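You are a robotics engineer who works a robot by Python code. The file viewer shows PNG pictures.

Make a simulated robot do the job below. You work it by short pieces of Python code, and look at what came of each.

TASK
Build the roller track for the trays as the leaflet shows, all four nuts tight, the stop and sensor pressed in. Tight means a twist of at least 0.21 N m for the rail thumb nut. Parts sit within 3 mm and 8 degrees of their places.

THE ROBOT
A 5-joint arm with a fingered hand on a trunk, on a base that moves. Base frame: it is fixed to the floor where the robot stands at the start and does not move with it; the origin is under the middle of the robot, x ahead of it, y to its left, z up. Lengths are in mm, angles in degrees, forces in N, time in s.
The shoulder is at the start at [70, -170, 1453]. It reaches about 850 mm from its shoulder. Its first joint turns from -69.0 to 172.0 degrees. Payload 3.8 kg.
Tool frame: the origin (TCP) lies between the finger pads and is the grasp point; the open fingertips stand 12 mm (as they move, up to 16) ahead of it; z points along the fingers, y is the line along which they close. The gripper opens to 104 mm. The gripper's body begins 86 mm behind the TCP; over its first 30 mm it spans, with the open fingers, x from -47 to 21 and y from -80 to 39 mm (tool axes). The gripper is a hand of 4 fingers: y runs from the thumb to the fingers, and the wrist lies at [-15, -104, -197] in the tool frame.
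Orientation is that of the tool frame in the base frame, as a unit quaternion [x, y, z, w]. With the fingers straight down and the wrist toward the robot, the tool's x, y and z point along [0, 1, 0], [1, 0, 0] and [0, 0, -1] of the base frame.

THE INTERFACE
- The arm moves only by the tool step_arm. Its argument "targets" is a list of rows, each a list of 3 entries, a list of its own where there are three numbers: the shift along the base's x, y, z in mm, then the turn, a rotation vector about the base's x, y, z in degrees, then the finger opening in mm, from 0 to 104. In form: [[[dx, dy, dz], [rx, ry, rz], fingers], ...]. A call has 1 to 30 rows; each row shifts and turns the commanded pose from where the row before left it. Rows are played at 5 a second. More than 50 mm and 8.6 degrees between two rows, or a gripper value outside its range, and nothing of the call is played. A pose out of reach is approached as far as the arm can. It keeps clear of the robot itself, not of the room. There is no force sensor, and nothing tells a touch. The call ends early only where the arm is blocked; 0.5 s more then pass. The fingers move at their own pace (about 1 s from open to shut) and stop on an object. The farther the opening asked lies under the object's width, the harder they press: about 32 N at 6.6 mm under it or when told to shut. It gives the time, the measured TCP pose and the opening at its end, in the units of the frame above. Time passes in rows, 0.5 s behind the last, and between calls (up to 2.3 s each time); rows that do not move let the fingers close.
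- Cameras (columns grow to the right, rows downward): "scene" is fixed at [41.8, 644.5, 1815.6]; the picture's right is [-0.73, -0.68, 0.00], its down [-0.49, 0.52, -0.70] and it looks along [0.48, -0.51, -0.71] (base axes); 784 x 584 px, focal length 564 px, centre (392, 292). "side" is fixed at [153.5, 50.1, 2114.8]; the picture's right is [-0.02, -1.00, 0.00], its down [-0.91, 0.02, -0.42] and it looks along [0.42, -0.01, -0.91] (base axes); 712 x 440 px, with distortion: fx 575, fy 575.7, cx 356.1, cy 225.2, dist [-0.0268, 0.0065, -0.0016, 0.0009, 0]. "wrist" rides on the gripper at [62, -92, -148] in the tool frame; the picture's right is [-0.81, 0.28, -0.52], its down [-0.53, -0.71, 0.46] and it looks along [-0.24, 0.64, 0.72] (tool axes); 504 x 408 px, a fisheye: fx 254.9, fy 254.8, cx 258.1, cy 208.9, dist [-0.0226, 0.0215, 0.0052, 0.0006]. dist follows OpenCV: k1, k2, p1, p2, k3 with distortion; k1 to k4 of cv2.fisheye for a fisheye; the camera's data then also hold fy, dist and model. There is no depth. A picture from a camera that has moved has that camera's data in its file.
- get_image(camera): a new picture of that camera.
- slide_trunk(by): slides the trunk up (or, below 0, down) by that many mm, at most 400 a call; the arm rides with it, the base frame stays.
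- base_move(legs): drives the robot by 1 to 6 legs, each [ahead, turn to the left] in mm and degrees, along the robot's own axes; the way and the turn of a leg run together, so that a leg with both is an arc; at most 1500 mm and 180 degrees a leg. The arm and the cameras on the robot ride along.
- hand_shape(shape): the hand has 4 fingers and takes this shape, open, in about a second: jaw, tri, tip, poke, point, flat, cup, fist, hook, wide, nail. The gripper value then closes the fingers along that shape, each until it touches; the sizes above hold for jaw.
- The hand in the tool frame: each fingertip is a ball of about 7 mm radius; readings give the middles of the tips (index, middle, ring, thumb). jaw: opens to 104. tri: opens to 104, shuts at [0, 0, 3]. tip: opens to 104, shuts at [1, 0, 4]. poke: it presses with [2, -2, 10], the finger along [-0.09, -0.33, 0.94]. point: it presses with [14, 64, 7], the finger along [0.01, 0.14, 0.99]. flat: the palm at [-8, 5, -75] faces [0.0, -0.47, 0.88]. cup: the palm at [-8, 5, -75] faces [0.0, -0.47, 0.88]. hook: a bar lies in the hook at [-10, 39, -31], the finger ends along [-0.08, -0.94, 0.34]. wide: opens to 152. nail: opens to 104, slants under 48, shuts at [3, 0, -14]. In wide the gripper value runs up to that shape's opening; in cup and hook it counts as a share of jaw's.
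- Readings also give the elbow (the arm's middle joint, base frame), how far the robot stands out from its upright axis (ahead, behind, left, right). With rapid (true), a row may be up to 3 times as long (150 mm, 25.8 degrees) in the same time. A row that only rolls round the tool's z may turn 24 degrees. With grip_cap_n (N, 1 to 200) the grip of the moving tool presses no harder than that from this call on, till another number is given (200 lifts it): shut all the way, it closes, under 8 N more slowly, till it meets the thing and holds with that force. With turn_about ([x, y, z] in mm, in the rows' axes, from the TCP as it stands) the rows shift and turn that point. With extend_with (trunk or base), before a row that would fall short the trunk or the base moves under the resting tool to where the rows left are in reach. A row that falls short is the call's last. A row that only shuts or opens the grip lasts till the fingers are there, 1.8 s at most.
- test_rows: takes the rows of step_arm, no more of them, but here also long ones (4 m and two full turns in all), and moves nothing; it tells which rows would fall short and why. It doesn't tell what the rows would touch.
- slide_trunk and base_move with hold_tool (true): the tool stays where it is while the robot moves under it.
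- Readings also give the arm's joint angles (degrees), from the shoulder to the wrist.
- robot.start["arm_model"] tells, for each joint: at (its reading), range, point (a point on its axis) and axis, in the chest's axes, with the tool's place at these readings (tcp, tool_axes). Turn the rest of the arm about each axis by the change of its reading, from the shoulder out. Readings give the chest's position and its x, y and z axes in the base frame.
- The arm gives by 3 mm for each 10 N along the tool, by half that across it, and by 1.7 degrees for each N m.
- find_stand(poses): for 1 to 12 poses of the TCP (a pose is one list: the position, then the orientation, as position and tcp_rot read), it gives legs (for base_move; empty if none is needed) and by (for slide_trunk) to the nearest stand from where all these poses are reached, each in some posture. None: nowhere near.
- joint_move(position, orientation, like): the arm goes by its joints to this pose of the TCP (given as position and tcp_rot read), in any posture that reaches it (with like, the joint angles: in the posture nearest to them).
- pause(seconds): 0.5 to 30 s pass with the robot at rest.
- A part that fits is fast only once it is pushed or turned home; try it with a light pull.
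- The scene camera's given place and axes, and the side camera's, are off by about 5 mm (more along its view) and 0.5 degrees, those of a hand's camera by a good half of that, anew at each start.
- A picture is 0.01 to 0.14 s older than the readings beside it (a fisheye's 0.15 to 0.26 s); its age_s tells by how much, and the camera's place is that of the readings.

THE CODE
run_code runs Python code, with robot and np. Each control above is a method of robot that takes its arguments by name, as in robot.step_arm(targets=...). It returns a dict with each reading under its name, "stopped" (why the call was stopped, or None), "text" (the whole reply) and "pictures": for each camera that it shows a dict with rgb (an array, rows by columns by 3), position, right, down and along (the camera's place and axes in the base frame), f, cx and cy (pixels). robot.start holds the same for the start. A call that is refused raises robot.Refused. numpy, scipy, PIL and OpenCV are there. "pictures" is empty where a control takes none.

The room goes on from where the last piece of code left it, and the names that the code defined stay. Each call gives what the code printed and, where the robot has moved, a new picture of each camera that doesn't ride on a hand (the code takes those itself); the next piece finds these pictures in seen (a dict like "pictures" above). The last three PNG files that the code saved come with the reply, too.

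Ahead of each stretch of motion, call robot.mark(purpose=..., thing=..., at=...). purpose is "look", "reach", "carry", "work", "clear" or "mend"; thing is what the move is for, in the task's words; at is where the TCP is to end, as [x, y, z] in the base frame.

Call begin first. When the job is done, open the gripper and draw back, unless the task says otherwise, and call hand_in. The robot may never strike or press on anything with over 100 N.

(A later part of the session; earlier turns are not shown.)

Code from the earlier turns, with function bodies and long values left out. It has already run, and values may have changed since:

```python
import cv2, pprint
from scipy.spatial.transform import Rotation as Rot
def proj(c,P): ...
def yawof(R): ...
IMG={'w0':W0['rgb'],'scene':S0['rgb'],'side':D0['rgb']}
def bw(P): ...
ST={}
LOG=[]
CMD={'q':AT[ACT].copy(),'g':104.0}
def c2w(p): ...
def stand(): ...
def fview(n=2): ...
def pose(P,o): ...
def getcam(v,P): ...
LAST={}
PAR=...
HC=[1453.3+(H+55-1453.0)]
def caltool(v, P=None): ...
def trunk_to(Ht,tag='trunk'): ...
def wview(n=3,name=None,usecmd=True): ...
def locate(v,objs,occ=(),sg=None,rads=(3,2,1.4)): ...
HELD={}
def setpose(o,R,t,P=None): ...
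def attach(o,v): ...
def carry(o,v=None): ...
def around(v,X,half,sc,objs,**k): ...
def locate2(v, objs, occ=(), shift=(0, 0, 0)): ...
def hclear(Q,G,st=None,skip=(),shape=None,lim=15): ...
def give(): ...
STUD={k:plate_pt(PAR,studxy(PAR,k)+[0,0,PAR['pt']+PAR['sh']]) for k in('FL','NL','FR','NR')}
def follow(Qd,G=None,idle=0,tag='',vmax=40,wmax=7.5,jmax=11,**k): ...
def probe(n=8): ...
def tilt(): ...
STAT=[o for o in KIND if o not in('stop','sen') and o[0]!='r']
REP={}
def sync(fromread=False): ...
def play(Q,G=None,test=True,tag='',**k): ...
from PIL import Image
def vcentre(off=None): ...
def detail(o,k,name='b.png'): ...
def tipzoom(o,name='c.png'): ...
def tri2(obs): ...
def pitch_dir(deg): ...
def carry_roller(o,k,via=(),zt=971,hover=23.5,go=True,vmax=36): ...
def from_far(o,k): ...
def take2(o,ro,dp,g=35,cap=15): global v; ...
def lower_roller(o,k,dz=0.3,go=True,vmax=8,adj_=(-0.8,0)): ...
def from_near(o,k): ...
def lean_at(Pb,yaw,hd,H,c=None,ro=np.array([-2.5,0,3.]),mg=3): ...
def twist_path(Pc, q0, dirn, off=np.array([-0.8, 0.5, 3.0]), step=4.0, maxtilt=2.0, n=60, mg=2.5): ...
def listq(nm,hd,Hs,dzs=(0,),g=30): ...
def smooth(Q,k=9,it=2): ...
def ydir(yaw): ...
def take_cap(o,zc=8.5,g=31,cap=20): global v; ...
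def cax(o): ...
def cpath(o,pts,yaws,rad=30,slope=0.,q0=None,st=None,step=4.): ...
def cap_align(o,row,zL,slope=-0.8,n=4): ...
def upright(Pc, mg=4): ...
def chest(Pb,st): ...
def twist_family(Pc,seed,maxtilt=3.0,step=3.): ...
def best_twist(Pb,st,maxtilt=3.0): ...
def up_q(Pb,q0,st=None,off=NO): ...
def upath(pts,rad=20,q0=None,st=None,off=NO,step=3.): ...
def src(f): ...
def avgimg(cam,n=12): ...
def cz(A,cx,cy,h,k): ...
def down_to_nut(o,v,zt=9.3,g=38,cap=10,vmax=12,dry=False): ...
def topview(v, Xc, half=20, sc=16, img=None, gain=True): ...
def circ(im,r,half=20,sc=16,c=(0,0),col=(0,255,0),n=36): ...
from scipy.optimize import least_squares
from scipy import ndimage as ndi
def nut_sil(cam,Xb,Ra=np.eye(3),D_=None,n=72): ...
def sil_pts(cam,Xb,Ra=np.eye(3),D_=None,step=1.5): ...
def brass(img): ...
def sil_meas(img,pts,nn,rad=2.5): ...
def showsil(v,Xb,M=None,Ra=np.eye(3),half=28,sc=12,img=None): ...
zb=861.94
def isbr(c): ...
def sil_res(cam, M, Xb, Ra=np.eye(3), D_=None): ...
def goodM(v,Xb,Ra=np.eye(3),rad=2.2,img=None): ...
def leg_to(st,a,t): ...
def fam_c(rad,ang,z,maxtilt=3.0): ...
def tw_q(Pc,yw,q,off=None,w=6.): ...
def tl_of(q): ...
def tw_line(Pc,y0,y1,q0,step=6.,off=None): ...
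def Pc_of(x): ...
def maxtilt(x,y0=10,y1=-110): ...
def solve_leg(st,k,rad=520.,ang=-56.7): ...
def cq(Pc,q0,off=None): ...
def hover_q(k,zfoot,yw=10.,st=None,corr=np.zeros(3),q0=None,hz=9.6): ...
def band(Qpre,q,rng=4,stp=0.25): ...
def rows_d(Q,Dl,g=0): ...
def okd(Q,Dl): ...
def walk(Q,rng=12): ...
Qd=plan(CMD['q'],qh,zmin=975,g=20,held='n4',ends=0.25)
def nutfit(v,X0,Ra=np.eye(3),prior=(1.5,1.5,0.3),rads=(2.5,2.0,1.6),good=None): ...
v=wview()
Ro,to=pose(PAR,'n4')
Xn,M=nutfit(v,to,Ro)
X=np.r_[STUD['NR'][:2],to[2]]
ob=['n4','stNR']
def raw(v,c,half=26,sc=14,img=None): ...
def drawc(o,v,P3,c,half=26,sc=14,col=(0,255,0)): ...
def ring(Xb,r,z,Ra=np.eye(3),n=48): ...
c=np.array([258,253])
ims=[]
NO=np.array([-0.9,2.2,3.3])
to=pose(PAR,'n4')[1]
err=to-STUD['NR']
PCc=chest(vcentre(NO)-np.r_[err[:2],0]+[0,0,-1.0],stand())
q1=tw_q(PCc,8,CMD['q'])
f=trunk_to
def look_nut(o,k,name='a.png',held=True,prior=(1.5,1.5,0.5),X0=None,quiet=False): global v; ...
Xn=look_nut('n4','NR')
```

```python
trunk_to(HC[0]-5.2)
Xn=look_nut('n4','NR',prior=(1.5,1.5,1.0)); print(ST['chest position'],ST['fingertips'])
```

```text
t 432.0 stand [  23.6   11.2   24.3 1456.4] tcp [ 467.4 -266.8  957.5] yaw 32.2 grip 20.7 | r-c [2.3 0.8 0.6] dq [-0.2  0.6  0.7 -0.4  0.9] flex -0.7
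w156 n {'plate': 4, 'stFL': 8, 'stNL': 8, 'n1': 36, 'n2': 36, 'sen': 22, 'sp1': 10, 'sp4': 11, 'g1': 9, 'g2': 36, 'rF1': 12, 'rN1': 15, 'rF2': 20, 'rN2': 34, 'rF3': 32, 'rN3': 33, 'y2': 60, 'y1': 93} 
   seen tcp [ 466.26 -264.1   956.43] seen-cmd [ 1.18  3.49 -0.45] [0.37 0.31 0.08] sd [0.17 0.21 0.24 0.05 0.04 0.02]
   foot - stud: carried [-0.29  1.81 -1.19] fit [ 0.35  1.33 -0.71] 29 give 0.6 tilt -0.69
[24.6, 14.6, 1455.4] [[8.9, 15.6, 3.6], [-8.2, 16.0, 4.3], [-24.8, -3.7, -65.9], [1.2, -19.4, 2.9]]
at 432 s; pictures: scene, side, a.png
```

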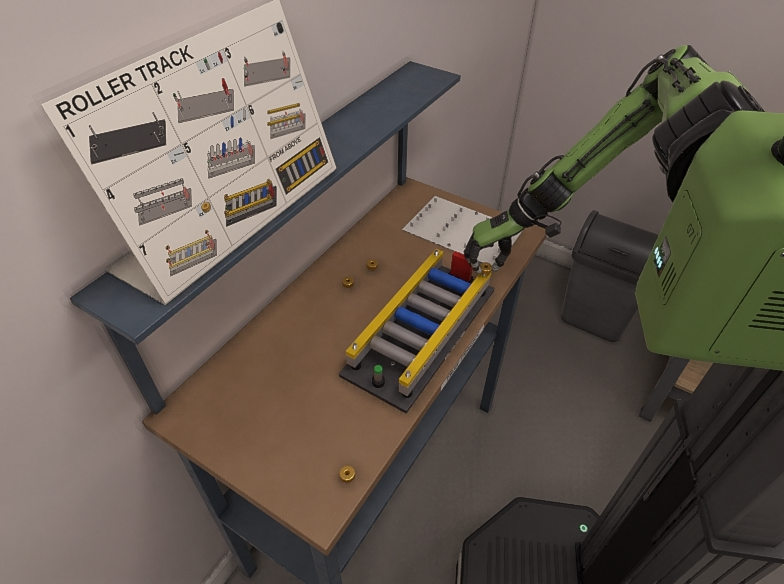

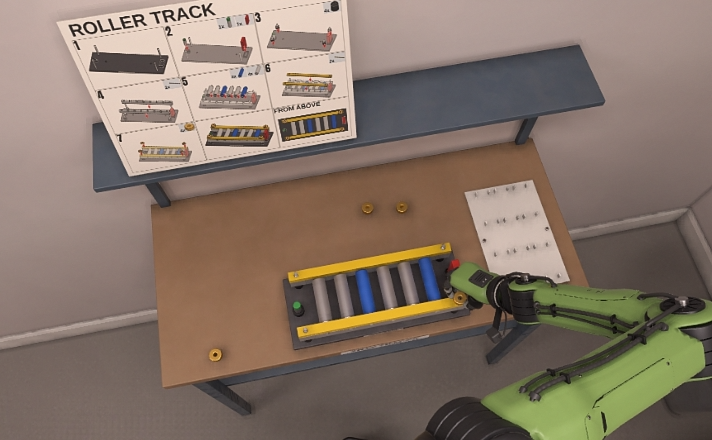

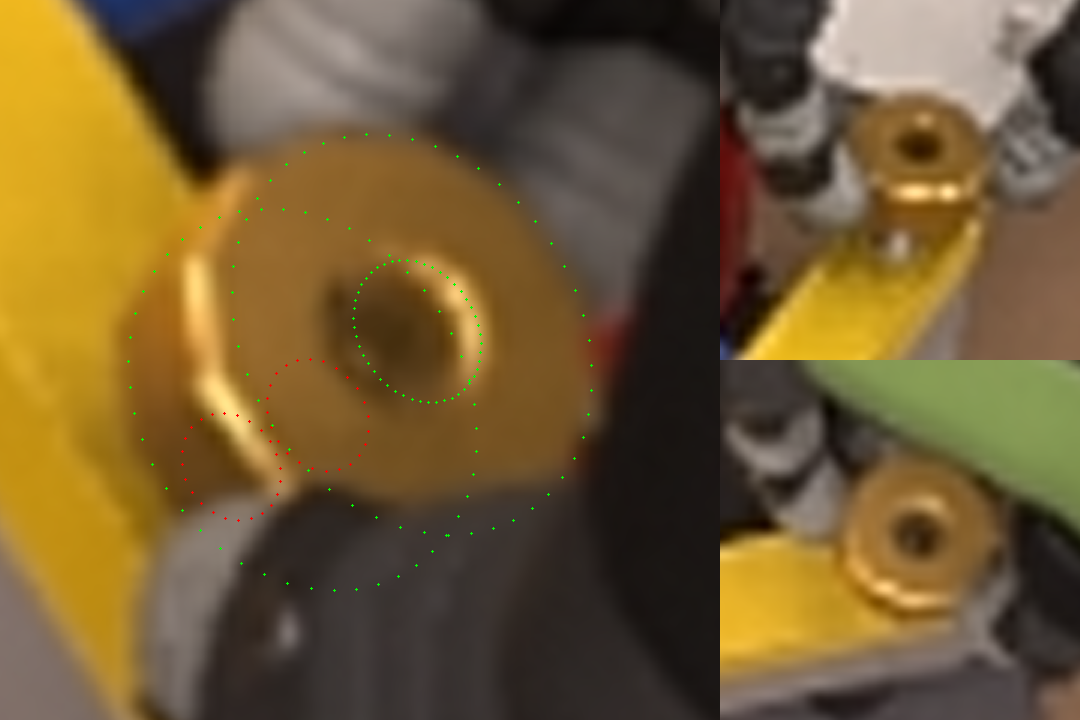

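```python
def lum(img): im=np.asarray(img,float); return im[...,0]*0.4+im[...,1]*0.5+im[...,2]*0.1
def ridge_meas(v,Xb,Ra,r,z,side,rad=3.0,img=None,thr=8):
    # bright line of the rounded edge: outer edge on the camera's side (side=+1), hole's edge on the far side (side=-1)
    cam=getcam(v,PAR); d=Ra.T@(cam['position']-Xb); a0=np.arctan2(d[1],d[0])+(0 if side>0 else np.pi); a=a0+np.radians(np.arange(-75,76,5 if side>0 else 10))
    Pl=np.c_[r*np.cos(a),r*np.sin(a),np.full(len(a),z)]; u=proj(cam,Pl@Ra.T+Xb); t=np.gradient(u,axis=0); nn=np.c_[t[:,1],-t[:,0]]; nn/=np.linalg.norm(nn,axis=1)[:,None]
    ts=np.arange(-rad-2,rad+2.01,0.25); U_=u[:,None]+ts[None,:,None]*nn[:,None]; pr=ndi.map_coordinates(lum(IMG[v] if img is None else img),[U_[...,1],U_[...,0]],order=3)
    sc=np.full(pr.shape,-99.); sc[:,8:-8]=pr[:,8:-8]-np.maximum(pr[:,:-16],pr[:,16:]); out=[]
    for i in range(len(a)):
        j=sc[i].argmax()
        if sc[i,j]<thr: continue
        w=pr[i,j-4:j+5]; j2=j-4+w.argmax(); y0,y1,y2=pr[i,j2-1:j2+2]; tt=ts[j2]+0.25*0.5*(y0-y2)/min(y0-2*y1+y2,-1e-6)
        out.append(np.r_[u[i]+tt*nn[i],nn[i],Pl[i]])
    return np.array(out).reshape(-1,7)
RID=dict(o=(13.05,13.7),i=(5.0,13.7))
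def Rtilt(t): return Rot.from_rotvec(np.radians([-t[1],t[0],0])).as_matrix()   # top leans toward (t0,t1) in the bench
def nutfit5(v,X0,t0=(0,0),prior=(1.5,1.5,1.0,6,6),rads=(3,2.2,1.6),zc=9.5):
    # x: shift of the pinch centre and lean
    cam=getcam(v,PAR); C0_=np.array(X0,float)+Rtilt(t0)@[0,0,zc]; x=np.zeros(5)
    def ps(x): Ra=Rtilt(np.array(t0)+x[3:]); return C0_+x[:3]-Ra@[0,0,zc],Ra
    for rad in rads:
        Xb,Ra=ps(x); M=goodM(v,Xb,Ra,rad); Mo=ridge_meas(v,Xb,Ra,*RID['o'],1,rad); Mi=ridge_meas(v,Xb,Ra,*RID['i'],-1,rad); Mr=np.vstack([Mo,Mi])
        def f(x):
            Xb,Ra=ps(x); e=((Mr[:,:2]-proj(cam,Mr[:,4:]@Ra.T+Xb))*Mr[:,2:4]).sum(1) if len(Mr) else np.zeros(0)
            return np.r_[sil_res(cam,M,Xb,Ra)/0.6,e/0.4,x/np.array(prior)]
        r_=least_squares(f,x,loss='soft_l1',jac='3-point'); x=r_.x
    Xb,Ra=ps(x); res=f(x); n=len(M); LAST['nut']=dict(M=M,Mr=Mr,sil=np.median(res[:n])*0.6,o=np.median(res[n:n+len(Mo)])*0.4 if len(Mo) else None,i=np.median(res[n+len(Mo):-5])*0.4 if len(Mi) else None,n=(n,len(Mo),len(Mi)))
    return Xb,Ra,np.array(t0)+x[3:]
def shownut(v,Xb,Ra,k=None,half=28,sc=9):
    c=proj(getcam(v,PAR),Xb+[0,0,7])[0].round(); o1=raw(v,c,half,sc)
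    for r,z in (RID['o'],RID['i'],(13.0,0.4)): drawc(o1,v,ring(Xb,r,z,Ra),c,half,sc)
    if k: drawc(o1,v,np.vstack([ring(STUD[k],3.8,z,n=24) for z in (0,-11.4)]),c,half,sc,col=(255,0,0))
    for p_ in np.vstack([LAST['nut']['M'][:,:2],LAST['nut']['Mr'][:,:2]]): cv2.circle(o1,tuple(((p_-c+half)*sc).round().astype(int).tolist()),2,(255,0,255),-1)
    return o1
ims=[]
for w,X0 in (('w153',np.r_[737.93,-210.15,zb]),('w153',np.r_[661.2,-315.8,zb]),('w154',None),('w155',None),('w156',None)):
    p,R=caltool(w)
    if X0 is None: X0=p+R@HELD['n4'][1]
    Xb,Ra,tl=nutfit5(w,X0,prior=(1.5,1.5,0.5,8,8)); print(w,(Xb-STUD['NR']).round(2),'lean',tl.round(1),'pinch centre in tool',(R.T@(Xb+Ra@[0,0,9.5]-p)).round(2),{k:x for k,x in LAST['nut'].items() if k not in('M','Mr')}); ims.append(shownut(w,Xb,Ra))
Image.fromarray(np.vstack([np.hstack(ims[:3]),np.hstack(ims[3:]+[ims[0]*0])])).save('a.png')
```

```text
w153 [269.07  54.96 -83.01] lean [-0.6  1.2] pinch centre in tool [129.53 -12.38   3.81] {'sil': np.float64(0.027349956361661043), 'o': np.float64(0.12240756981739268), 'i': np.float64(0.0985315784423215), 'n': (71, 24, 12)}
w153 [191.91 -50.14 -82.64] lean [-0.4  0.6] pinch centre in tool [-0.15  1.61  3.32] {'sil': np.float64(0.2852151487887937), 'o': np.float64(0.1004430777733877), 'i': np.float64(0.3370720339253053), 'n': (30, 9, 9)}
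w154 [1.49 0.57 4.28] lean [-1.8 -0.3] pinch centre in tool [-0.9   2.33  3.43] {'sil': np.float64(-0.15678042812265858), 'o': np.float64(-0.009555653028787121), 'i': np.float64(0.04540863716703141), 'n': (31, 18, 13)}
w155 [-0.67  0.99  3.32] lean [-1.  -0.1] pinch centre in tool [-0.29  2.17  3.3 ] {'sil': np.float64(0.06680823321595142), 'o': np.float64(0.013852323393532026), 'i': np.float64(0.12710703579271554), 'n': (30, 18, 14)}
w156 [ 0.47  0.95 -0.57] lean [-5.9  4.8] pinch centre in tool [-0.77  2.07  2.77] {'sil': np.float64(0.19340955648465297), 'o': np.float64(-0.032047219797849816), 'i': np.float64(-0.004850647245905618), 'n': (29, 17, 14)}
at 432 s; pictures: a.png
```

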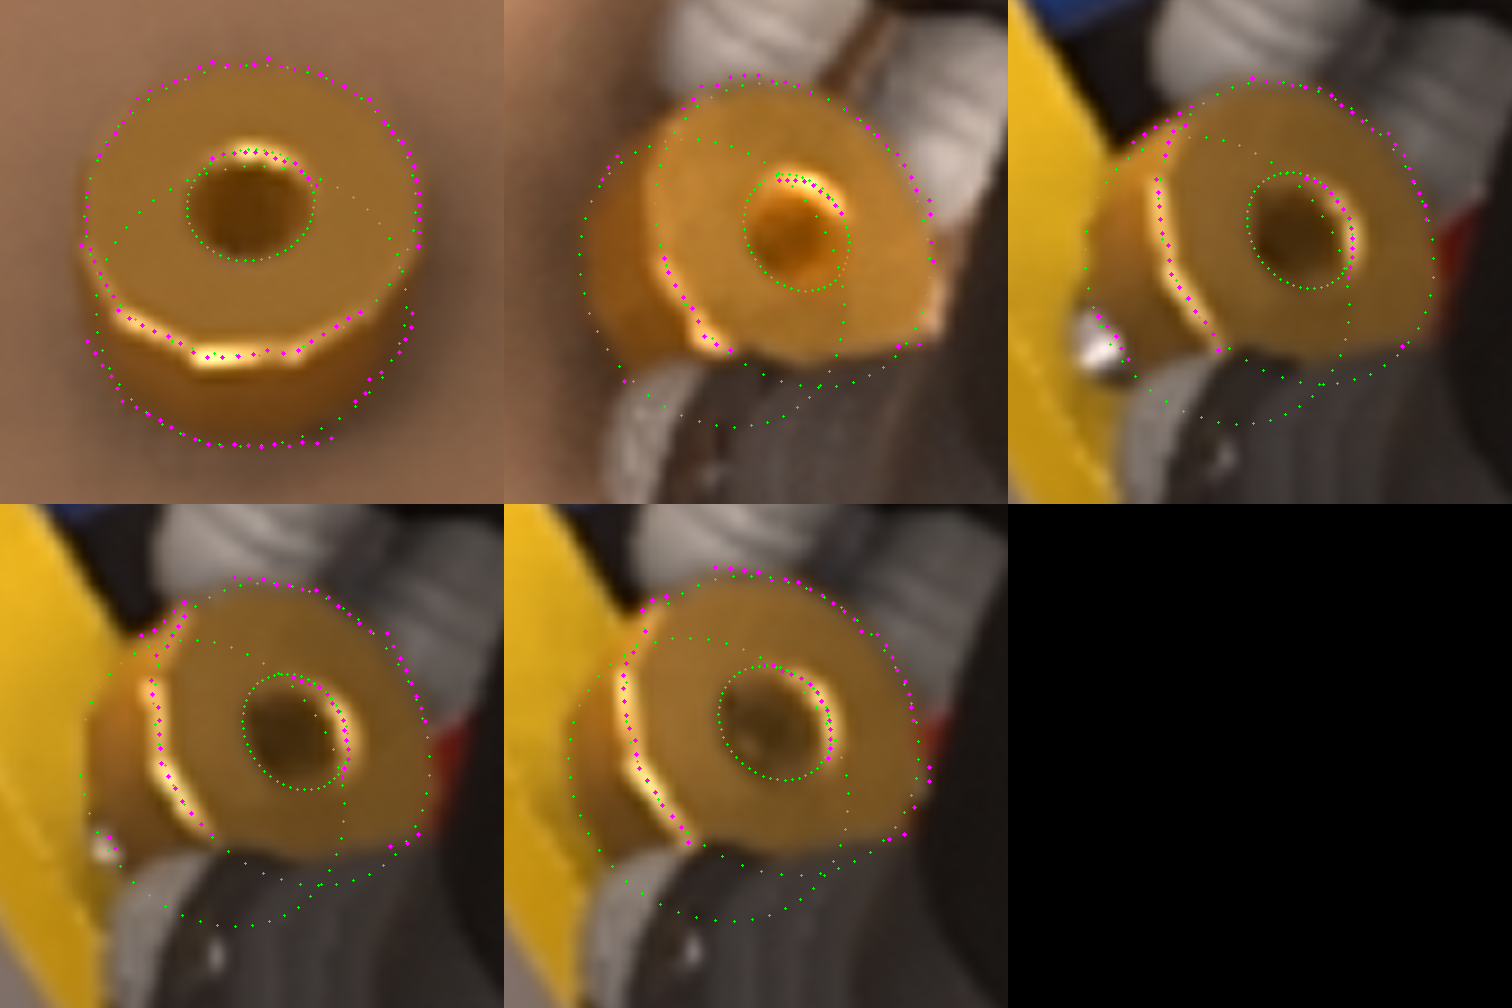

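```python
NO=np.array([-0.5,2.1,3.3])
def shift_nut(d,dyaw=0,idle=1,tag='shift'):
    yw=yawof(CMD['R'])+dyaw; Pc=chest(vcentre(NO)+np.array(d,float),stand()); q1=tw_q(Pc,yw,CMD['q']); print('tilt of tool %.1f'%tl_of(q1)); play(np.array([q1]*(1+idle)),tag=tag)
def look_nut(o,k,name='a.png',held=True,prior=(1.5,1.5,0.7,8,8),X0=None,t0=(0,0)):
    global v
    v=wview(); fview()
    if held: carry(o)
    locate2(v,STAT,occ=(o,)); p,R=caltool(v)
    if X0 is None: X0=p+R@NO-[0,0,9.5]
    Xb,Ra,tl=nutfit5(v,X0,t0,prior=prior); setpose(o,Ra,Xb)
    if held: attach(o,v)
    print('   foot - stud',(Xb-STUD[k]).round(2),'lean',tl.round(1),'centre in tool',(R.T@(Xb+Ra@[0,0,9.5]-p)).round(2),LAST['nut']['n'],'give %.1f tilt %.2f'%(give(),tilt()))
    o1=shownut(v,Xb,Ra,k,30,12); X=np.r_[STUD[k][:2],Xb[2]]
    o2=np.vstack([raw(w,proj(getcam(w,PAR),X+[0,0,4])[0].round(),15,12) for w in ('scene_now','side_now')])
    Image.fromarray(np.hstack([o1,o2])).save(name); return Xb
shift_nut([0.75,-1.4,0],idle=2)
Xn=look_nut('n4','NR',t0=(-3,2)); print(ST['fingertips'])
```

```text
tilt of tool 0.5
t 432.7 stand [  23.6   11.2   24.3 1456.4] tcp [ 467.5 -267.5  955.9] yaw 32.2 grip 21.0 | r-c [ 1.7  1.5 -1. ] dq [-0.2  0.3  0.7 -0.4  0.6] flex -0.3
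w157 n {'plate': 3, 'stFL': 8, 'stNL': 7, 'n1': 37, 'n2': 40, 'sen': 22, 'sp1': 11, 'sp4': 11, 'g1': 9, 'g2': 36, 'rF1': 14, 'rN1': 15, 'rF2': 18, 'rN2': 34, 'rF3': 32, 'rN3': 35, 'y2': 59, 'y1': 94} 
   seen tcp [ 467.44 -265.76  955.56] seen-cmd [ 1.61  3.23 -1.33] [0.4  0.4  0.02] sd [0.16 0.2  0.23 0.05 0.03 0.02]
held n4 origin in tool [-0.42  2.71 12.62] axis z in tool [  0.89  -0.45 -57.29] x-axis angle 122.29
   foot - stud [ 1.03  0.83 -1.89] lean [-1. -0.] centre in tool [-0.27  2.63  3.12] (27, 17, 12) give -1.0 tilt -0.31
[[9.0, 16.9, 4.1], [-8.2, 16.0, 4.3], [-24.8, -3.7, -65.9], [0.2, -18.1, 2.9]]
at 433 s; pictures: scene, side, a.png
```

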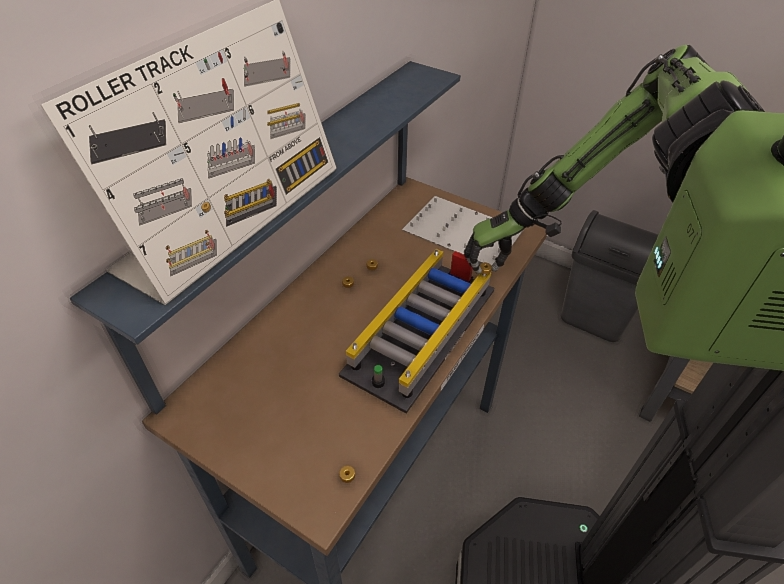

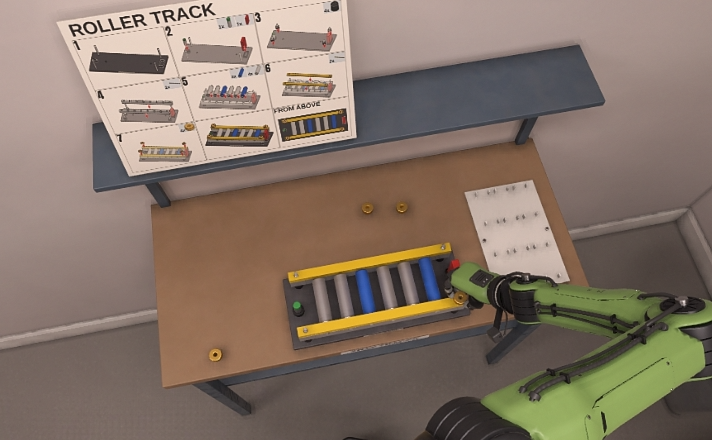

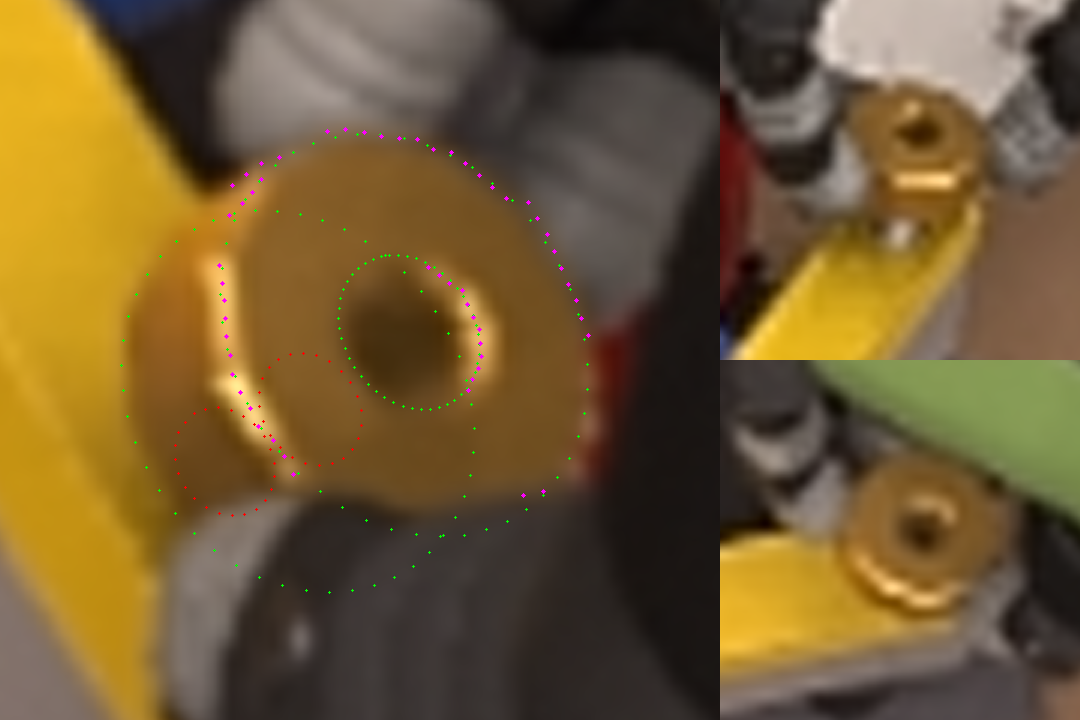

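```python
robot.mark(purpose='work',thing='rail thumb nut',at=[float(a) for a in bw(np.r_[STUD['NR'][:2],946.5])])
trunk_to(HC[0]-1.8)
Xn=look_nut('n4','NR'); print(ST['fingertips'],ST['chest position'])
```

```text
t 433.2 stand [  23.6   11.2   24.3 1454.6] tcp [ 467.3 -267.5  955.5] yaw 32.2 grip 21.1 | r-c [1.5 1.5 0.4] dq [-0.1  0.   0.7 -0.3  0.3] flex -0.3
w158 n {'plate': 4, 'stFL': 7, 'stNL': 7, 'n1': 40, 'n2': 41, 'sen': 22, 'sp1': 11, 'sp4': 10, 'g1': 8, 'g2': 36, 'rF1': 14, 'rN1': 15, 'rF2': 18, 'rN2': 34, 'rF3': 32, 'rN3': 35, 'y2': 59, 'y1': 95} 
   seen tcp [ 467.54 -265.75  955.18] seen-cmd [1.71 3.24 0.09] [0.45 0.33 0.03] sd [0.16 0.2  0.24 0.05 0.03 0.02]
held n4 origin in tool [-0.56  2.76 12.7 ] axis z in tool [  1.35  -0.09 -57.28] x-axis angle 122.30
   foot - stud [ 1.26  0.76 -2.34] lean [-1.   0.5] centre in tool [-0.34  2.75  3.21] (26, 18, 12) give 0.4 tilt -0.31
[[9.0, 16.9, 4.1], [-8.2, 16.0, 4.3], [-24.8, -3.7, -65.9], [0.0, -18.1, 1.8]] [24.7, 14.5, 1455.3]
at 433 s; pictures: scene, side, a.png
```

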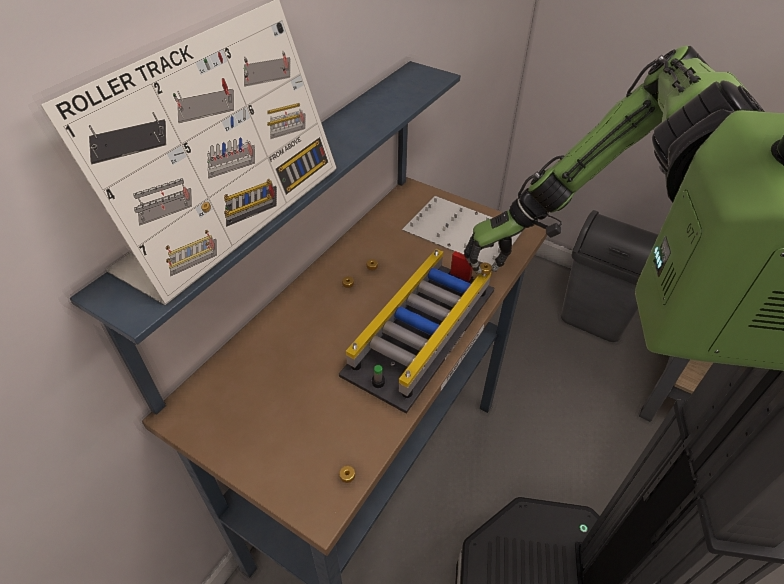

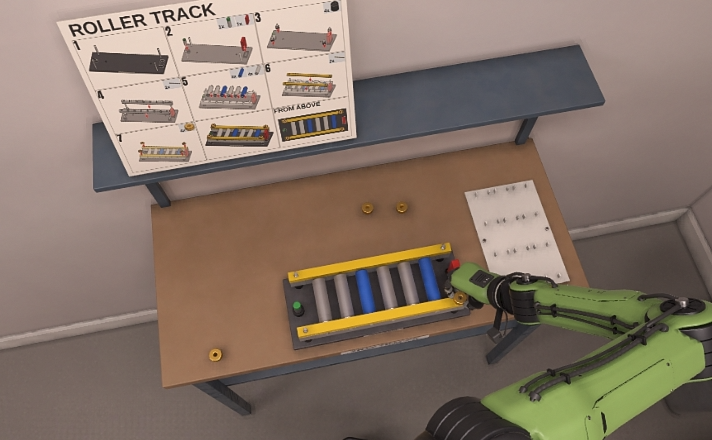

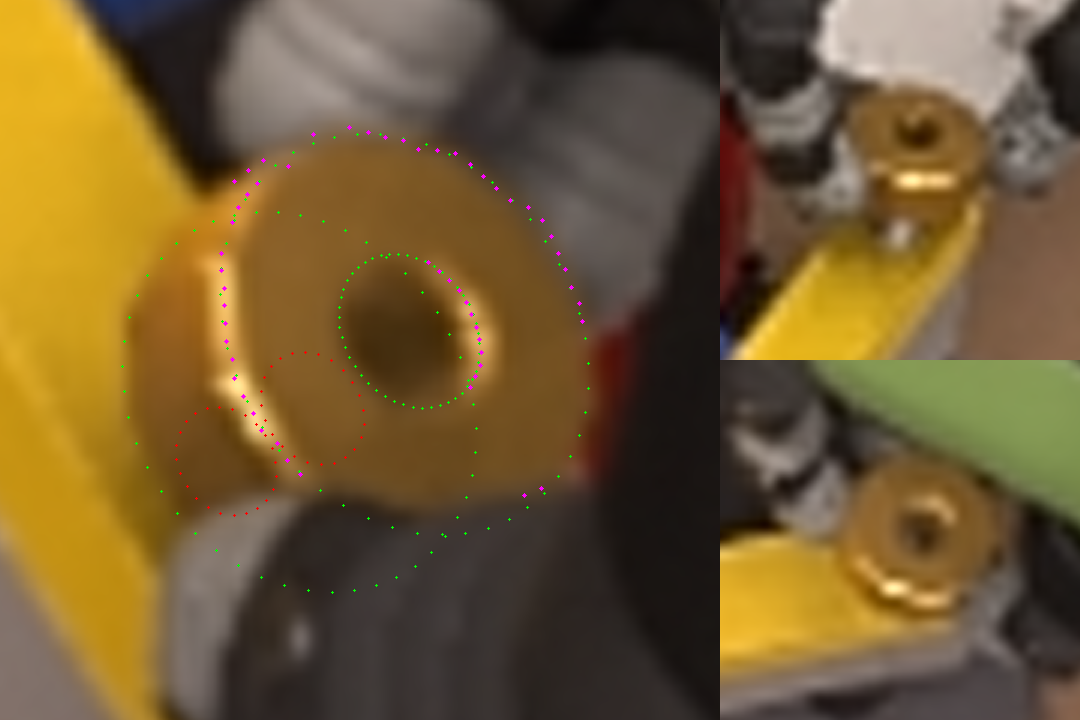

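```python
for l in LOG[-6:]: d=l[1]; print(l[0],d['clock'],d['chest position'],d['trunk travel left (down, up)'],d['position'],d['joint angles'],np.array(d['chest axes'])[2])
print(REP['last']['text'][:900])
p_,T_=probe(4); print('robot cmd',p_,'my record',c2w(CMD['p']))
```

```text
base 427.8 [26.0, 14.7, 1461.0] [-913.0, 27.0] [636.0, -160.2, 985.9] [-18.1, 47.6, 0.0, 101.7, 0.0, -59.8, 73.1] [0. 0. 1.]
over NR 430.6 [24.2, 13.4, 1460.2] [-913.0, 27.0] [508.4, -176.4, 963.2] [-54.6, 75.2, 0.0, 102.7, 0.0, -6.7, 67.7] [ 0. -0.  1.]
line up 431.2 [24.1, 13.4, 1460.2] [-913.0, 27.0] [507.1, -176.2, 960.3] [-54.4, 74.4, 0.0, 103.2, 0.0, -8.0, 68.2] [ 0. -0.  1.]
trunk 432.0 [24.6, 14.6, 1455.4] [-908.0, 32.0] [508.3, -176.7, 957.5] [-54.3, 74.4, 0.0, 103.1, 0.0, -7.9, 68.2] [0. 0. 1.]
shift 432.7 [24.7, 14.4, 1455.3] [-908.0, 32.0] [508.6, -177.4, 955.9] [-54.3, 74.4, 0.0, 102.8, 0.0, -7.6, 68.2] [0. 0. 1.]
trunk 433.2 [24.7, 14.5, 1455.3] [-906.0, 34.0] [508.4, -177.4, 955.5] [-54.2, 74.1, 0.0, 102.8, 0.0, -7.5, 67.9] [0. 0. 1.]
clock: 433.2
position: [508.4, -177.4, 955.5]
tcp_rot: [0.401, 0.916, 0.006, -0.001]
grip_width: 21.1
shape: tri
fingertips: [[9.0, 16.9, 4.1], [-8.2, 16.0, 4.3], [-24.8, -3.7, -65.9], [0.0, -18.1, 1.8]]
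joint angles: [-54.2, 74.1, 0.0, 102.8, 0.0, -7.5, 67.9]
elbow: [316.7, -388.9, 1375.1]
trunk travel left (down, up): [-906.0, 34.0]
robot x, y, heading: [26.0, 11.8, 34.8]
stands out: [345.0, 272.0, 309.0, 563.0]
chest position: [24.7, 14.5, 1455.3]
chest axes: [[0.8207, 0.5713, -0.0004], [-0.5713, 0.8207, 0.0], [0.0003, 0.0002, 1.0]]
robot cmd [ 507.59 -178.38  954.91] my record [ 507.21 -179.15  955.09]
at 433 s; pictures: scene, side
```

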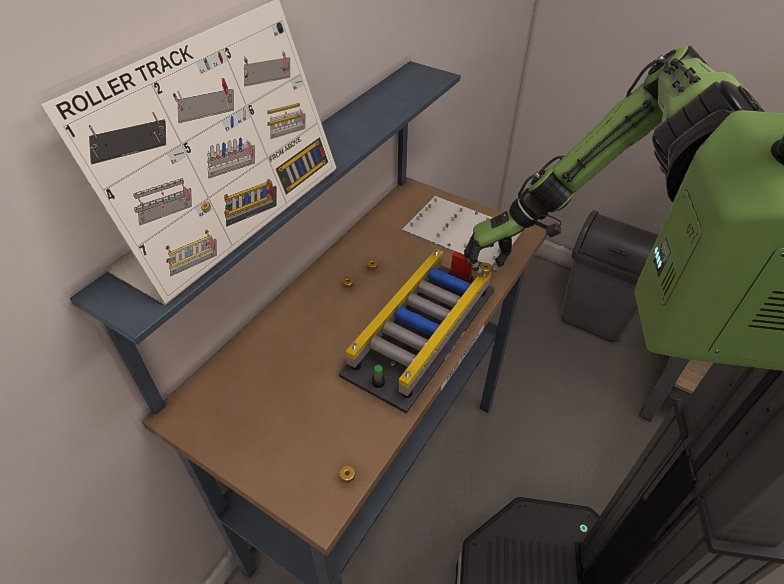

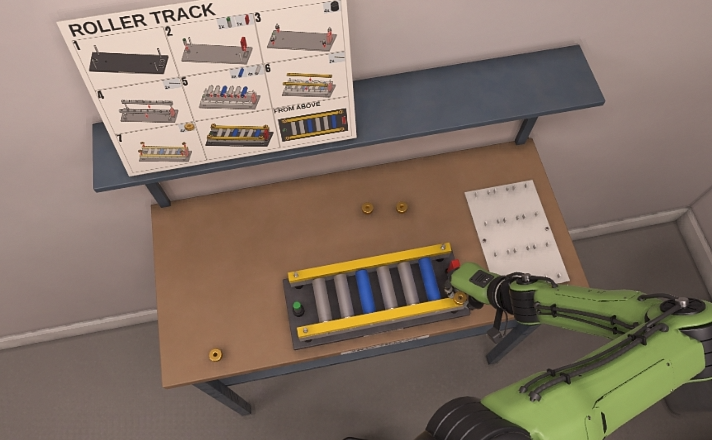

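```python
sync()
def relyaw(): return yawof(CMD['R'])
def stroke_q(y1,P1,step=7.5,P0=None,y0=None,q0=None,pw=1.0):
    P0=vcentre(NO) if P0 is None else P0; y0=relyaw() if y0 is None else y0; q=CMD['q'] if q0 is None else q0
    n=max(1,int(np.ceil(abs(y1-y0)/step))); st=stand(); Q=[]
    for t in np.arange(1,n+1)/n:
        w=t**pw; q=tw_q(chest(P0*(1-w)+P1*w,st),y0*(1-t)+y1*t,q); Q.append(q)
    return np.array(Q)
c0=vcentre(NO); print(c0,relyaw())
Q=stroke_q(-29,c0+[0,0.3,-1.5],pw=0.6); print(Q.round(1),[round(tl_of(q),1) for q in Q])
play(np.vstack([Q,Q[-1:],Q[-1:]]),tag='twist 1a')
Xn=look_nut('n4','NR'); print(ST['fingertips'],ST['chest position'])
```

```text
sync [ 0.4  0.8 -0.2] off sheet [ 0.8  0.4 -0.2]
[ 468.43 -267.59  951.63] 7.99464092553308
[[-53.2  72.5 104.5 -14.1  72. ]
 [-52.2  70.6 106.9 -21.2  76. ]
 [-50.7  68.  108.9 -28.   79.2]
 [-48.8  64.9 110.7 -34.9  81.8]
 [-46.5  61.5 112.3 -41.9  83.8]] [np.float64(0.1), np.float64(0.4), np.float64(0.2), np.float64(0.1), np.float64(0.5)]
t 434.8 stand [  23.7   11.3   24.3 1454.6] tcp [ 466.4 -265.5  953.1] yaw -5.0 grip 19.6 | r-c [ 0.   1.1 -0.3] dq [-0.3  0.2  0.6 -0.3  0.8] flex -0.3
w159 n {'slot': 17, 'stFR': 8, 'n2': 43, 'n3': 44, 'sp3': 15, 'sp4': 13, 'g1': 17, 'g2': 23, 'rF1': 30, 'rN1': 9, 'rF2': 34, 'rN2': 35, 'rF3': 33, 'rN3': 32, 'y2': 69, 'y1': 58} 
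   seen tcp [ 466.41 -264.54  953.24] seen-cmd [ 0.07  2.08 -0.17] [ 0.48  0.35 -0.23] sd [0.17 0.15 0.15 0.04 0.04 0.02]
held n4 origin in tool [-0.84  2.67 12.66] axis z in tool [  2.64   1.21 -57.23] x-axis angle 85.09
   foot - stud [ 0.08 -0.12 -4.26] lean [1.3 2. ] centre in tool [-0.4   2.87  3.17] (26, 13, 11) give -0.3 tilt -0.30
[[9.0, 16.9, 4.1], [-8.9, 16.3, 4.3], [-24.8, -3.7, -65.9], [0.4, -17.6, 2.7]] [25.3, 14.7, 1453.7]
at 435 s; pictures: scene, side, a.png
```

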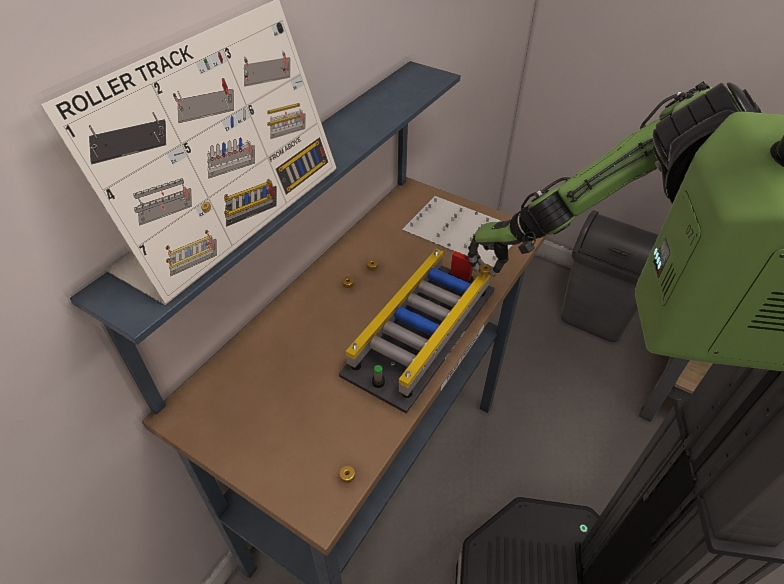

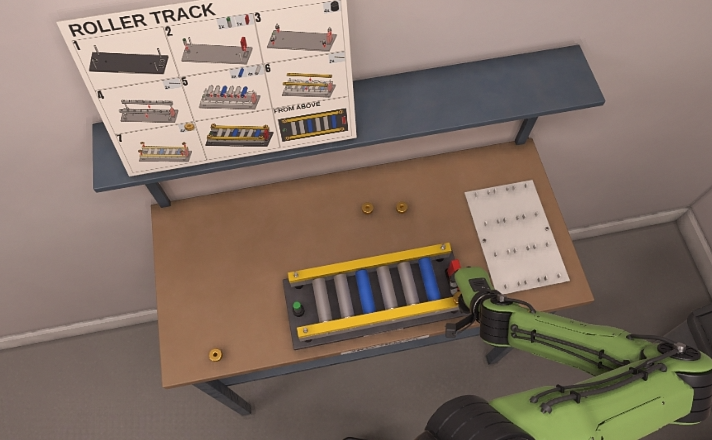

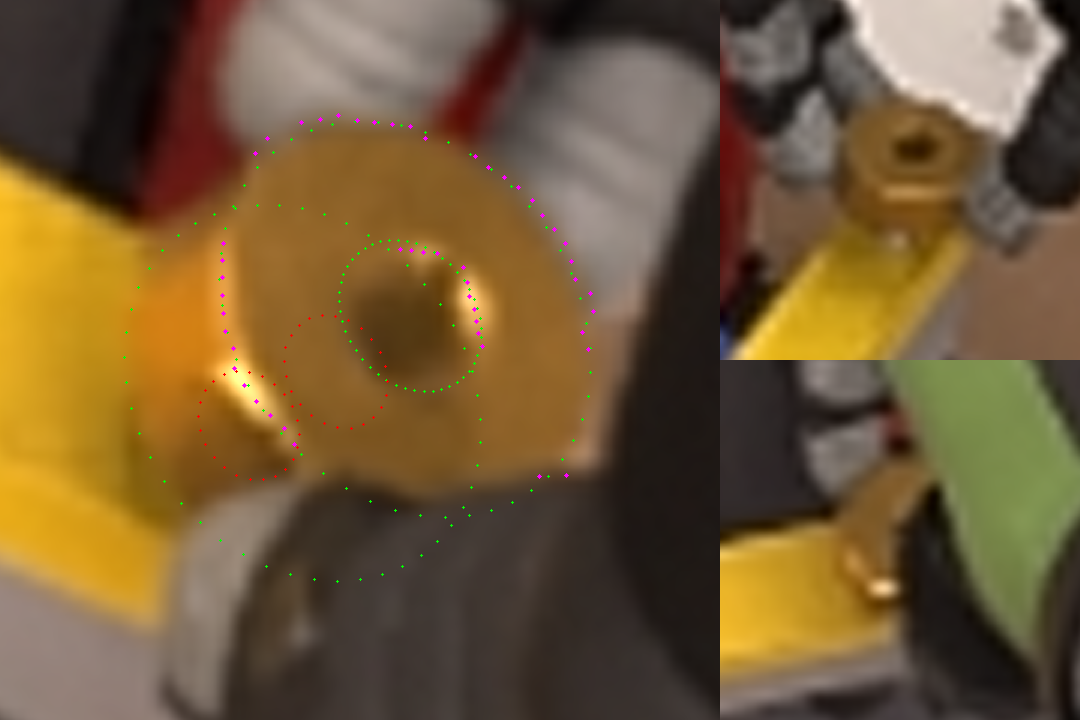

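```python
c0=vcentre(NO); print(c0,relyaw())
Q=stroke_q(-70,c0+[0,0,-2.2]); print([round(tl_of(q),1) for q in Q])
play(np.vstack([Q,Q[-1:],Q[-1:]]),tag='twist 1b')
Xn=look_nut('n4','NR'); print(ST['fingertips'],ST['chest position'])
```

```text
[ 468.43 -267.29  950.13] -28.9996351941082
[np.float64(0.8), np.float64(0.9), np.float64(0.9), np.float64(0.6), np.float64(0.3), np.float64(0.1)]
t 436.5 stand [  23.6   11.3   24.3 1454.6] tcp [ 467.3 -265.3  951.2] yaw -46.3 grip 20.5 | r-c [-0.   0.1 -0. ] dq [-0.3 -0.   0.8 -0.4  0.8] flex 0.0
w160 n {'slot': 34, 'stFR': 8, 'n2': 41, 'n3': 42, 'stop': 58, 'sp3': 7, 'sp4': 4, 'g1': 13, 'rF1': 39, 'rN2': 16, 'rF3': 36, 'rN3': 36, 'y2': 32, 'y1': 15} 
   seen tcp [ 467.45 -263.31  951.76] seen-cmd [0.13 2.13 0.53] [ 0.85 -0.1  -0.29] sd [0.19 0.15 0.12 0.04 0.05 0.03]
held n4 origin in tool [-0.33  2.64 11.92] axis z in tool [  0.49  -1.19 -57.28] x-axis angle 43.99
   foot - stud [ 0.1   0.12 -5.02] lean [-0.5  0.3] centre in tool [-0.25  2.44  2.42] (41, 10, 6) give -0.0 tilt 0.00
[[9.0, 16.9, 4.1], [-8.9, 16.3, 4.3], [-24.8, -3.7, -65.9], [0.4, -17.6, 2.7]] [24.8, 14.6, 1453.7]
at 437 s; pictures: scene, side, a.png
```

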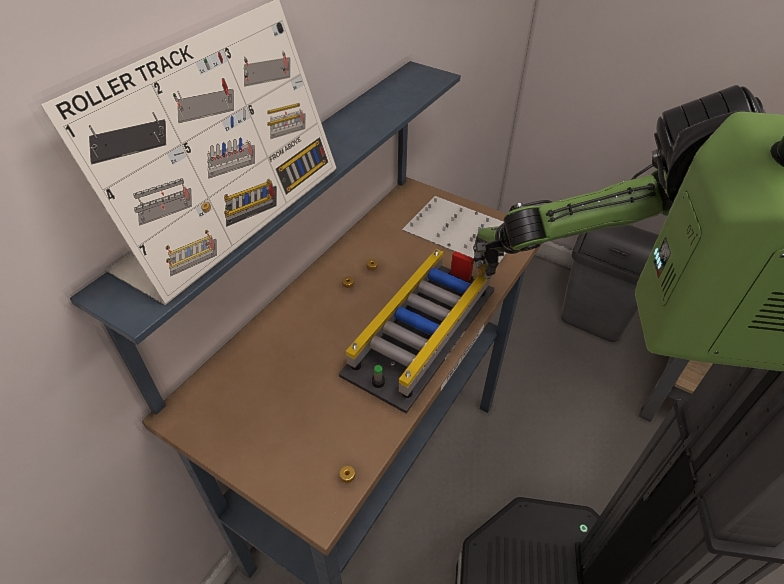

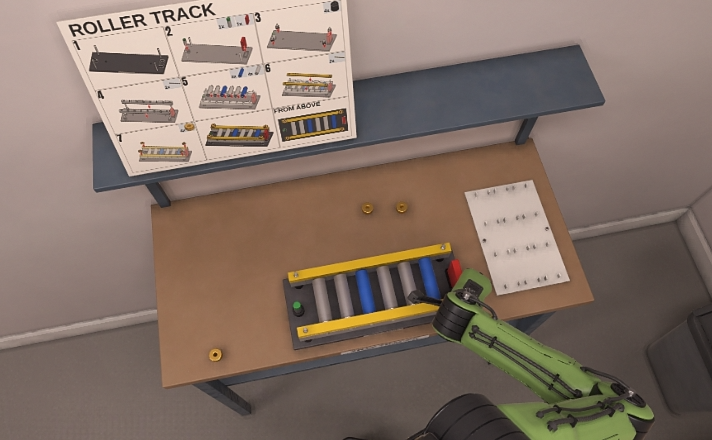

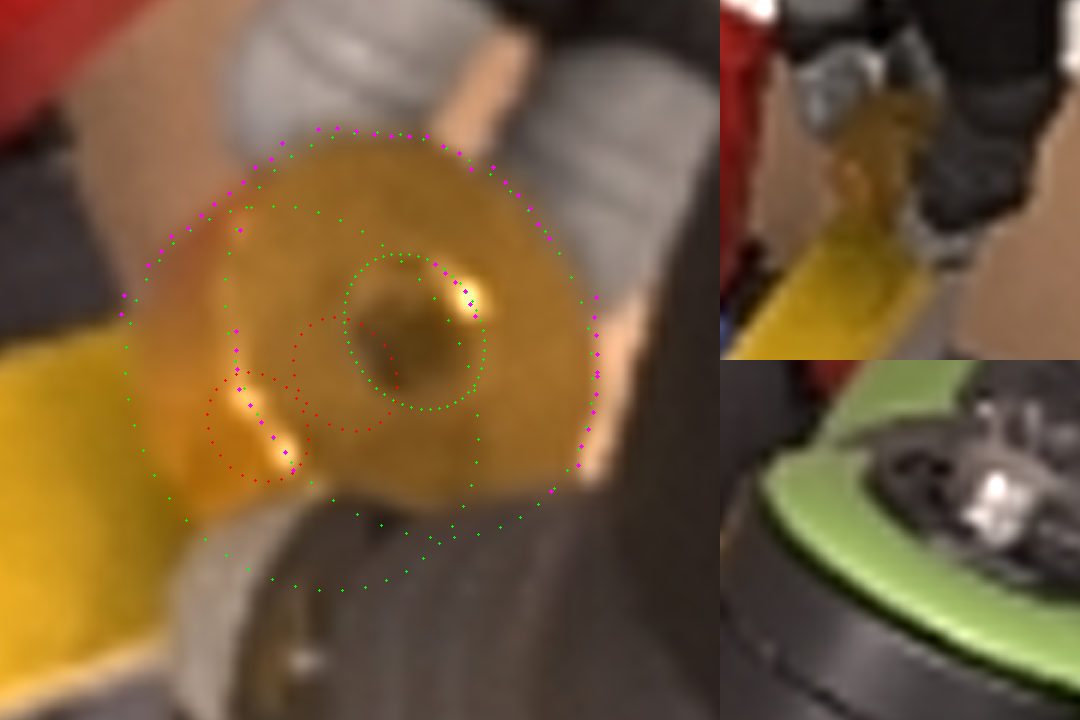

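```python
c0=vcentre(NO); print(c0,relyaw())
Q=stroke_q(-112,c0+[0,0,-1.0]); print([round(tl_of(q),1) for q in Q],Q[-1],hclear(Q,20,skip=('n4','stNR'),lim=8))
play(np.vstack([Q,Q[-1:],Q[-1:]]),tag='twist 1c')
NOK=NO.copy()
def look_on(o,k,z0,name='a.png',held=False):
    # nut on its stud: the axis is known, the height is sought
    return look_nut(o,k,name,held=held,prior=(0.4,0.4,2.0,1.5,1.5),X0=np.r_[STUD[k][:2],STUD[k][2]+z0])
Xn=look_on('n4','NR',-5.5); print(ST['fingertips'],ST['chest position'])
```

```text
[ 468.43 -267.29  947.93] -69.99992697476877
[np.float64(0.4), np.float64(0.6), np.float64(0.7), np.float64(0.7), np.float64(0.5), np.float64(0.0)] [ -13.16   33.94  105.41 -107.58  115.38] {'y1': 5.6}
t 438.2 stand [  23.3   11.2   24.3 1454.6] tcp [ 468.6 -265.1  950.7] yaw -88.0 grip 21.7 | r-c [-0.3  0.1  0.5] dq [-0.4 -0.1  1.  -0.4  0.8] flex 0.7
w161 n {'plate': 4, 'slot': 30, 'stFR': 9, 'stop': 51, 'sp3': 6, 'sp4': 4, 'g1': 7, 'g2': 5, 'rF1': 40, 'rF3': 17, 'rN3': 40, 'y2': 38, 'y1': 18} 
   seen tcp [ 468.96 -263.19  950.78] seen-cmd [0.12 1.98 0.56] [ 0.32 -0.59 -0.17] sd [0.26 0.28 0.17 0.07 0.08 0.06]
   foot - stud [-0.5   0.06 -4.91] lean [0.6 0.7] centre in tool [-0.49  1.99  1.34] (36, 9, 6) give 0.5 tilt 0.75
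[[8.4, 16.4, 3.3], [-8.7, 16.0, 4.3], [-24.8, -3.7, -65.9], [-0.7, -18.1, 2.6]] [23.2, 13.2, 1452.6]
at 438 s; pictures: scene, side, a.png
```

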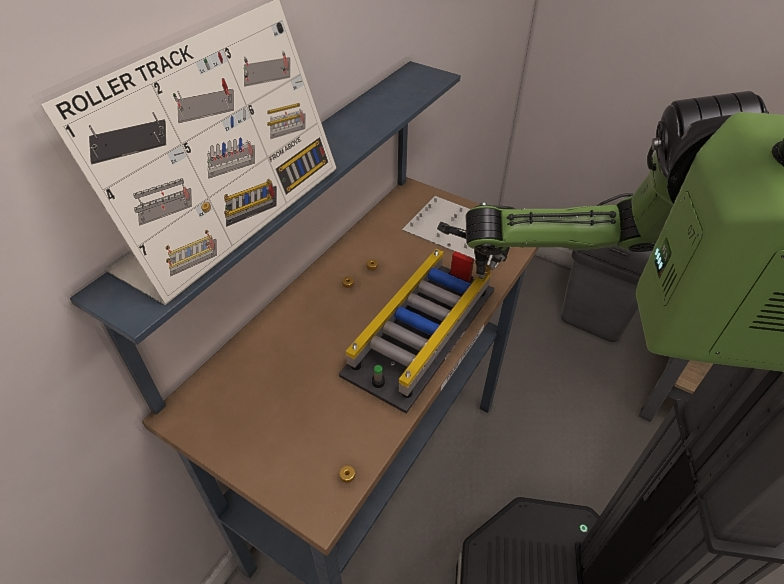

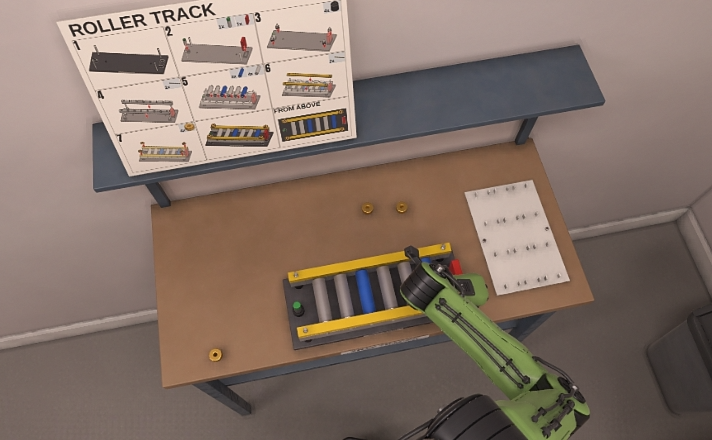

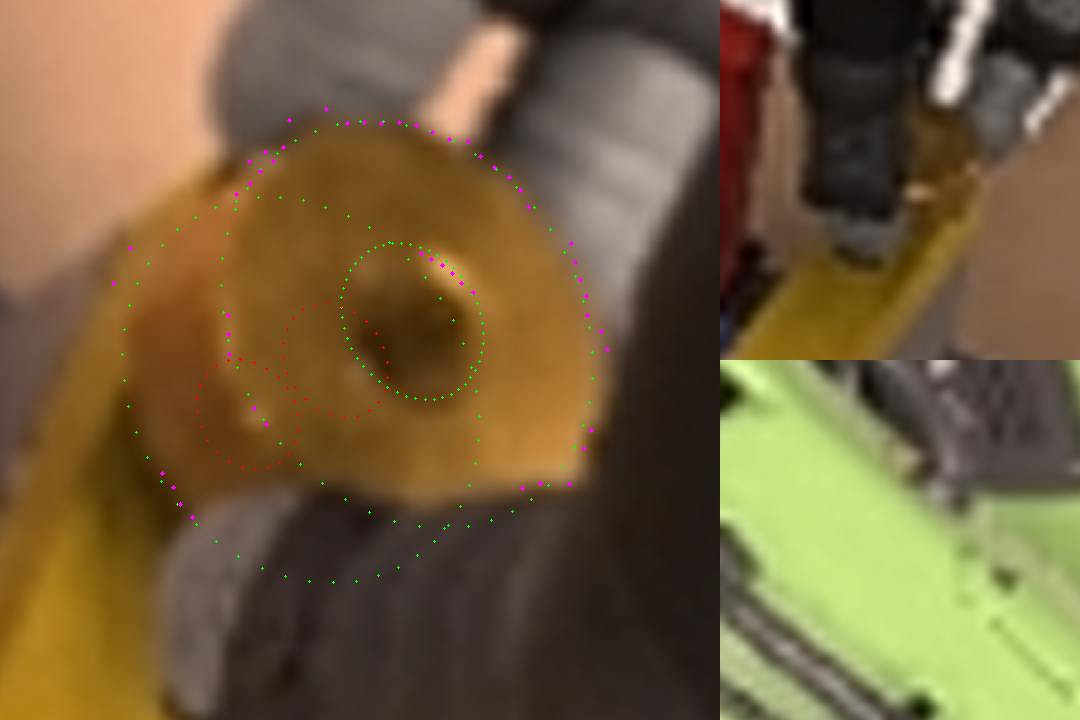

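```python
def ease(n):
    w=np.minimum(np.minimum(np.arange(1,n+1),np.arange(n,0,-1))*0.55,1.0); return np.cumsum(w)/w.sum()
def stroke_e(y0,y1,P0,P1,q0,n):
    st=stand(); Q=[]; q=q0; yp=y0
    for t in ease(n):
        yw=y0*(1-t)+y1*t
        for y_ in np.linspace(yp,yw,3)[1:]: q=tw_q(chest(P0*(1-t)+P1*t,st),y_,q)
        Q.append(q); yp=yw
    return np.array(Q)
CXY={'NR':np.array([468.43,-267.29])}
c0=vcentre(NO); Qr=stroke_e(relyaw(),10,c0,np.r_[CXY['NR'],949.7],CMD['q'],10); print([round(tl_of(q),1) for q in Qr],np.diff(Qr,axis=0).round(1),hclear(Qr,30,skip=('n4','stNR'),lim=8))
Q=np.vstack([CMD['q'],Qr,Qr[-1:]]); G=np.full(len(Q),30.)
play(Q,G,tag='back 1',rapid=True)
Xn=look_on('n4','NR',-5.0); print(ST['fingertips'],ST['chest position'])
```

```text
[np.float64(0.5), np.float64(0.8), np.float64(0.4), np.float64(0.2), np.float64(0.8), np.float64(0.9), np.float64(0.4), np.float64(0.1), np.float64(0.7), np.float64(2.2)] [[-5.2  2.7  3.3  8.5 -7.2]
 [-5.4  3.3  2.3  9.6 -6.4]
 [-5.5  4.2  1.3 10.7 -5.3]
 [-5.7  5.2  0.1 11.9 -4. ]
 [-5.4  6.2 -1.2 12.7 -3. ]
 [-4.6  6.3 -2.4 12.8 -3.3]
 [-3.3  5.3 -3.3 12.5 -4.9]
 [-1.9  3.3 -4.2 12.7 -7.4]
 [-0.3  0.5 -2.4  6.8 -5.7]] {'stop': 5.7, 'y1': 6.0}
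t 442.2 stand [  23.2   11.1   24.3 1454.6] tcp [ 465.9 -268.4  951.4] yaw 33.9 grip 30.4 | r-c [-0.4 -0.4 -1.5] dq [-0.4  0.3  0.7 -0.5  1. ] flex 0.0
w162 n {'plate': 33, 'stFL': 8, 'stNL': 7, 'n1': 35, 'n2': 36, 'sen': 22, 'sp1': 11, 'sp4': 12, 'g1': 9, 'g2': 35, 'rF1': 11, 'rN1': 16, 'rF2': 20, 'rN2': 22, 'rF3': 34, 'rN3': 33, 'y2': 58, 'y1': 94} 
   seen tcp [ 466.86 -266.96  951.  ] seen-cmd [ 0.56  1.13 -1.92] [ 0.31  0.64 -0.23] sd [0.16 0.19 0.21 0.04 0.03 0.02]
   foot - stud [-0.49  1.2  -4.81] lean [-0.   0.5] centre in tool [1.49 2.88 1.56] (32, 30, 15) give -1.5 tilt 0.00
[[9.0, 21.0, 4.1], [-8.7, 21.6, 3.8], [-25.6, -6.8, -56.6], [-0.1, -21.5, 3.5]] [24.1, 13.4, 1453.2]
at 442 s; pictures: scene, side, a.png
```

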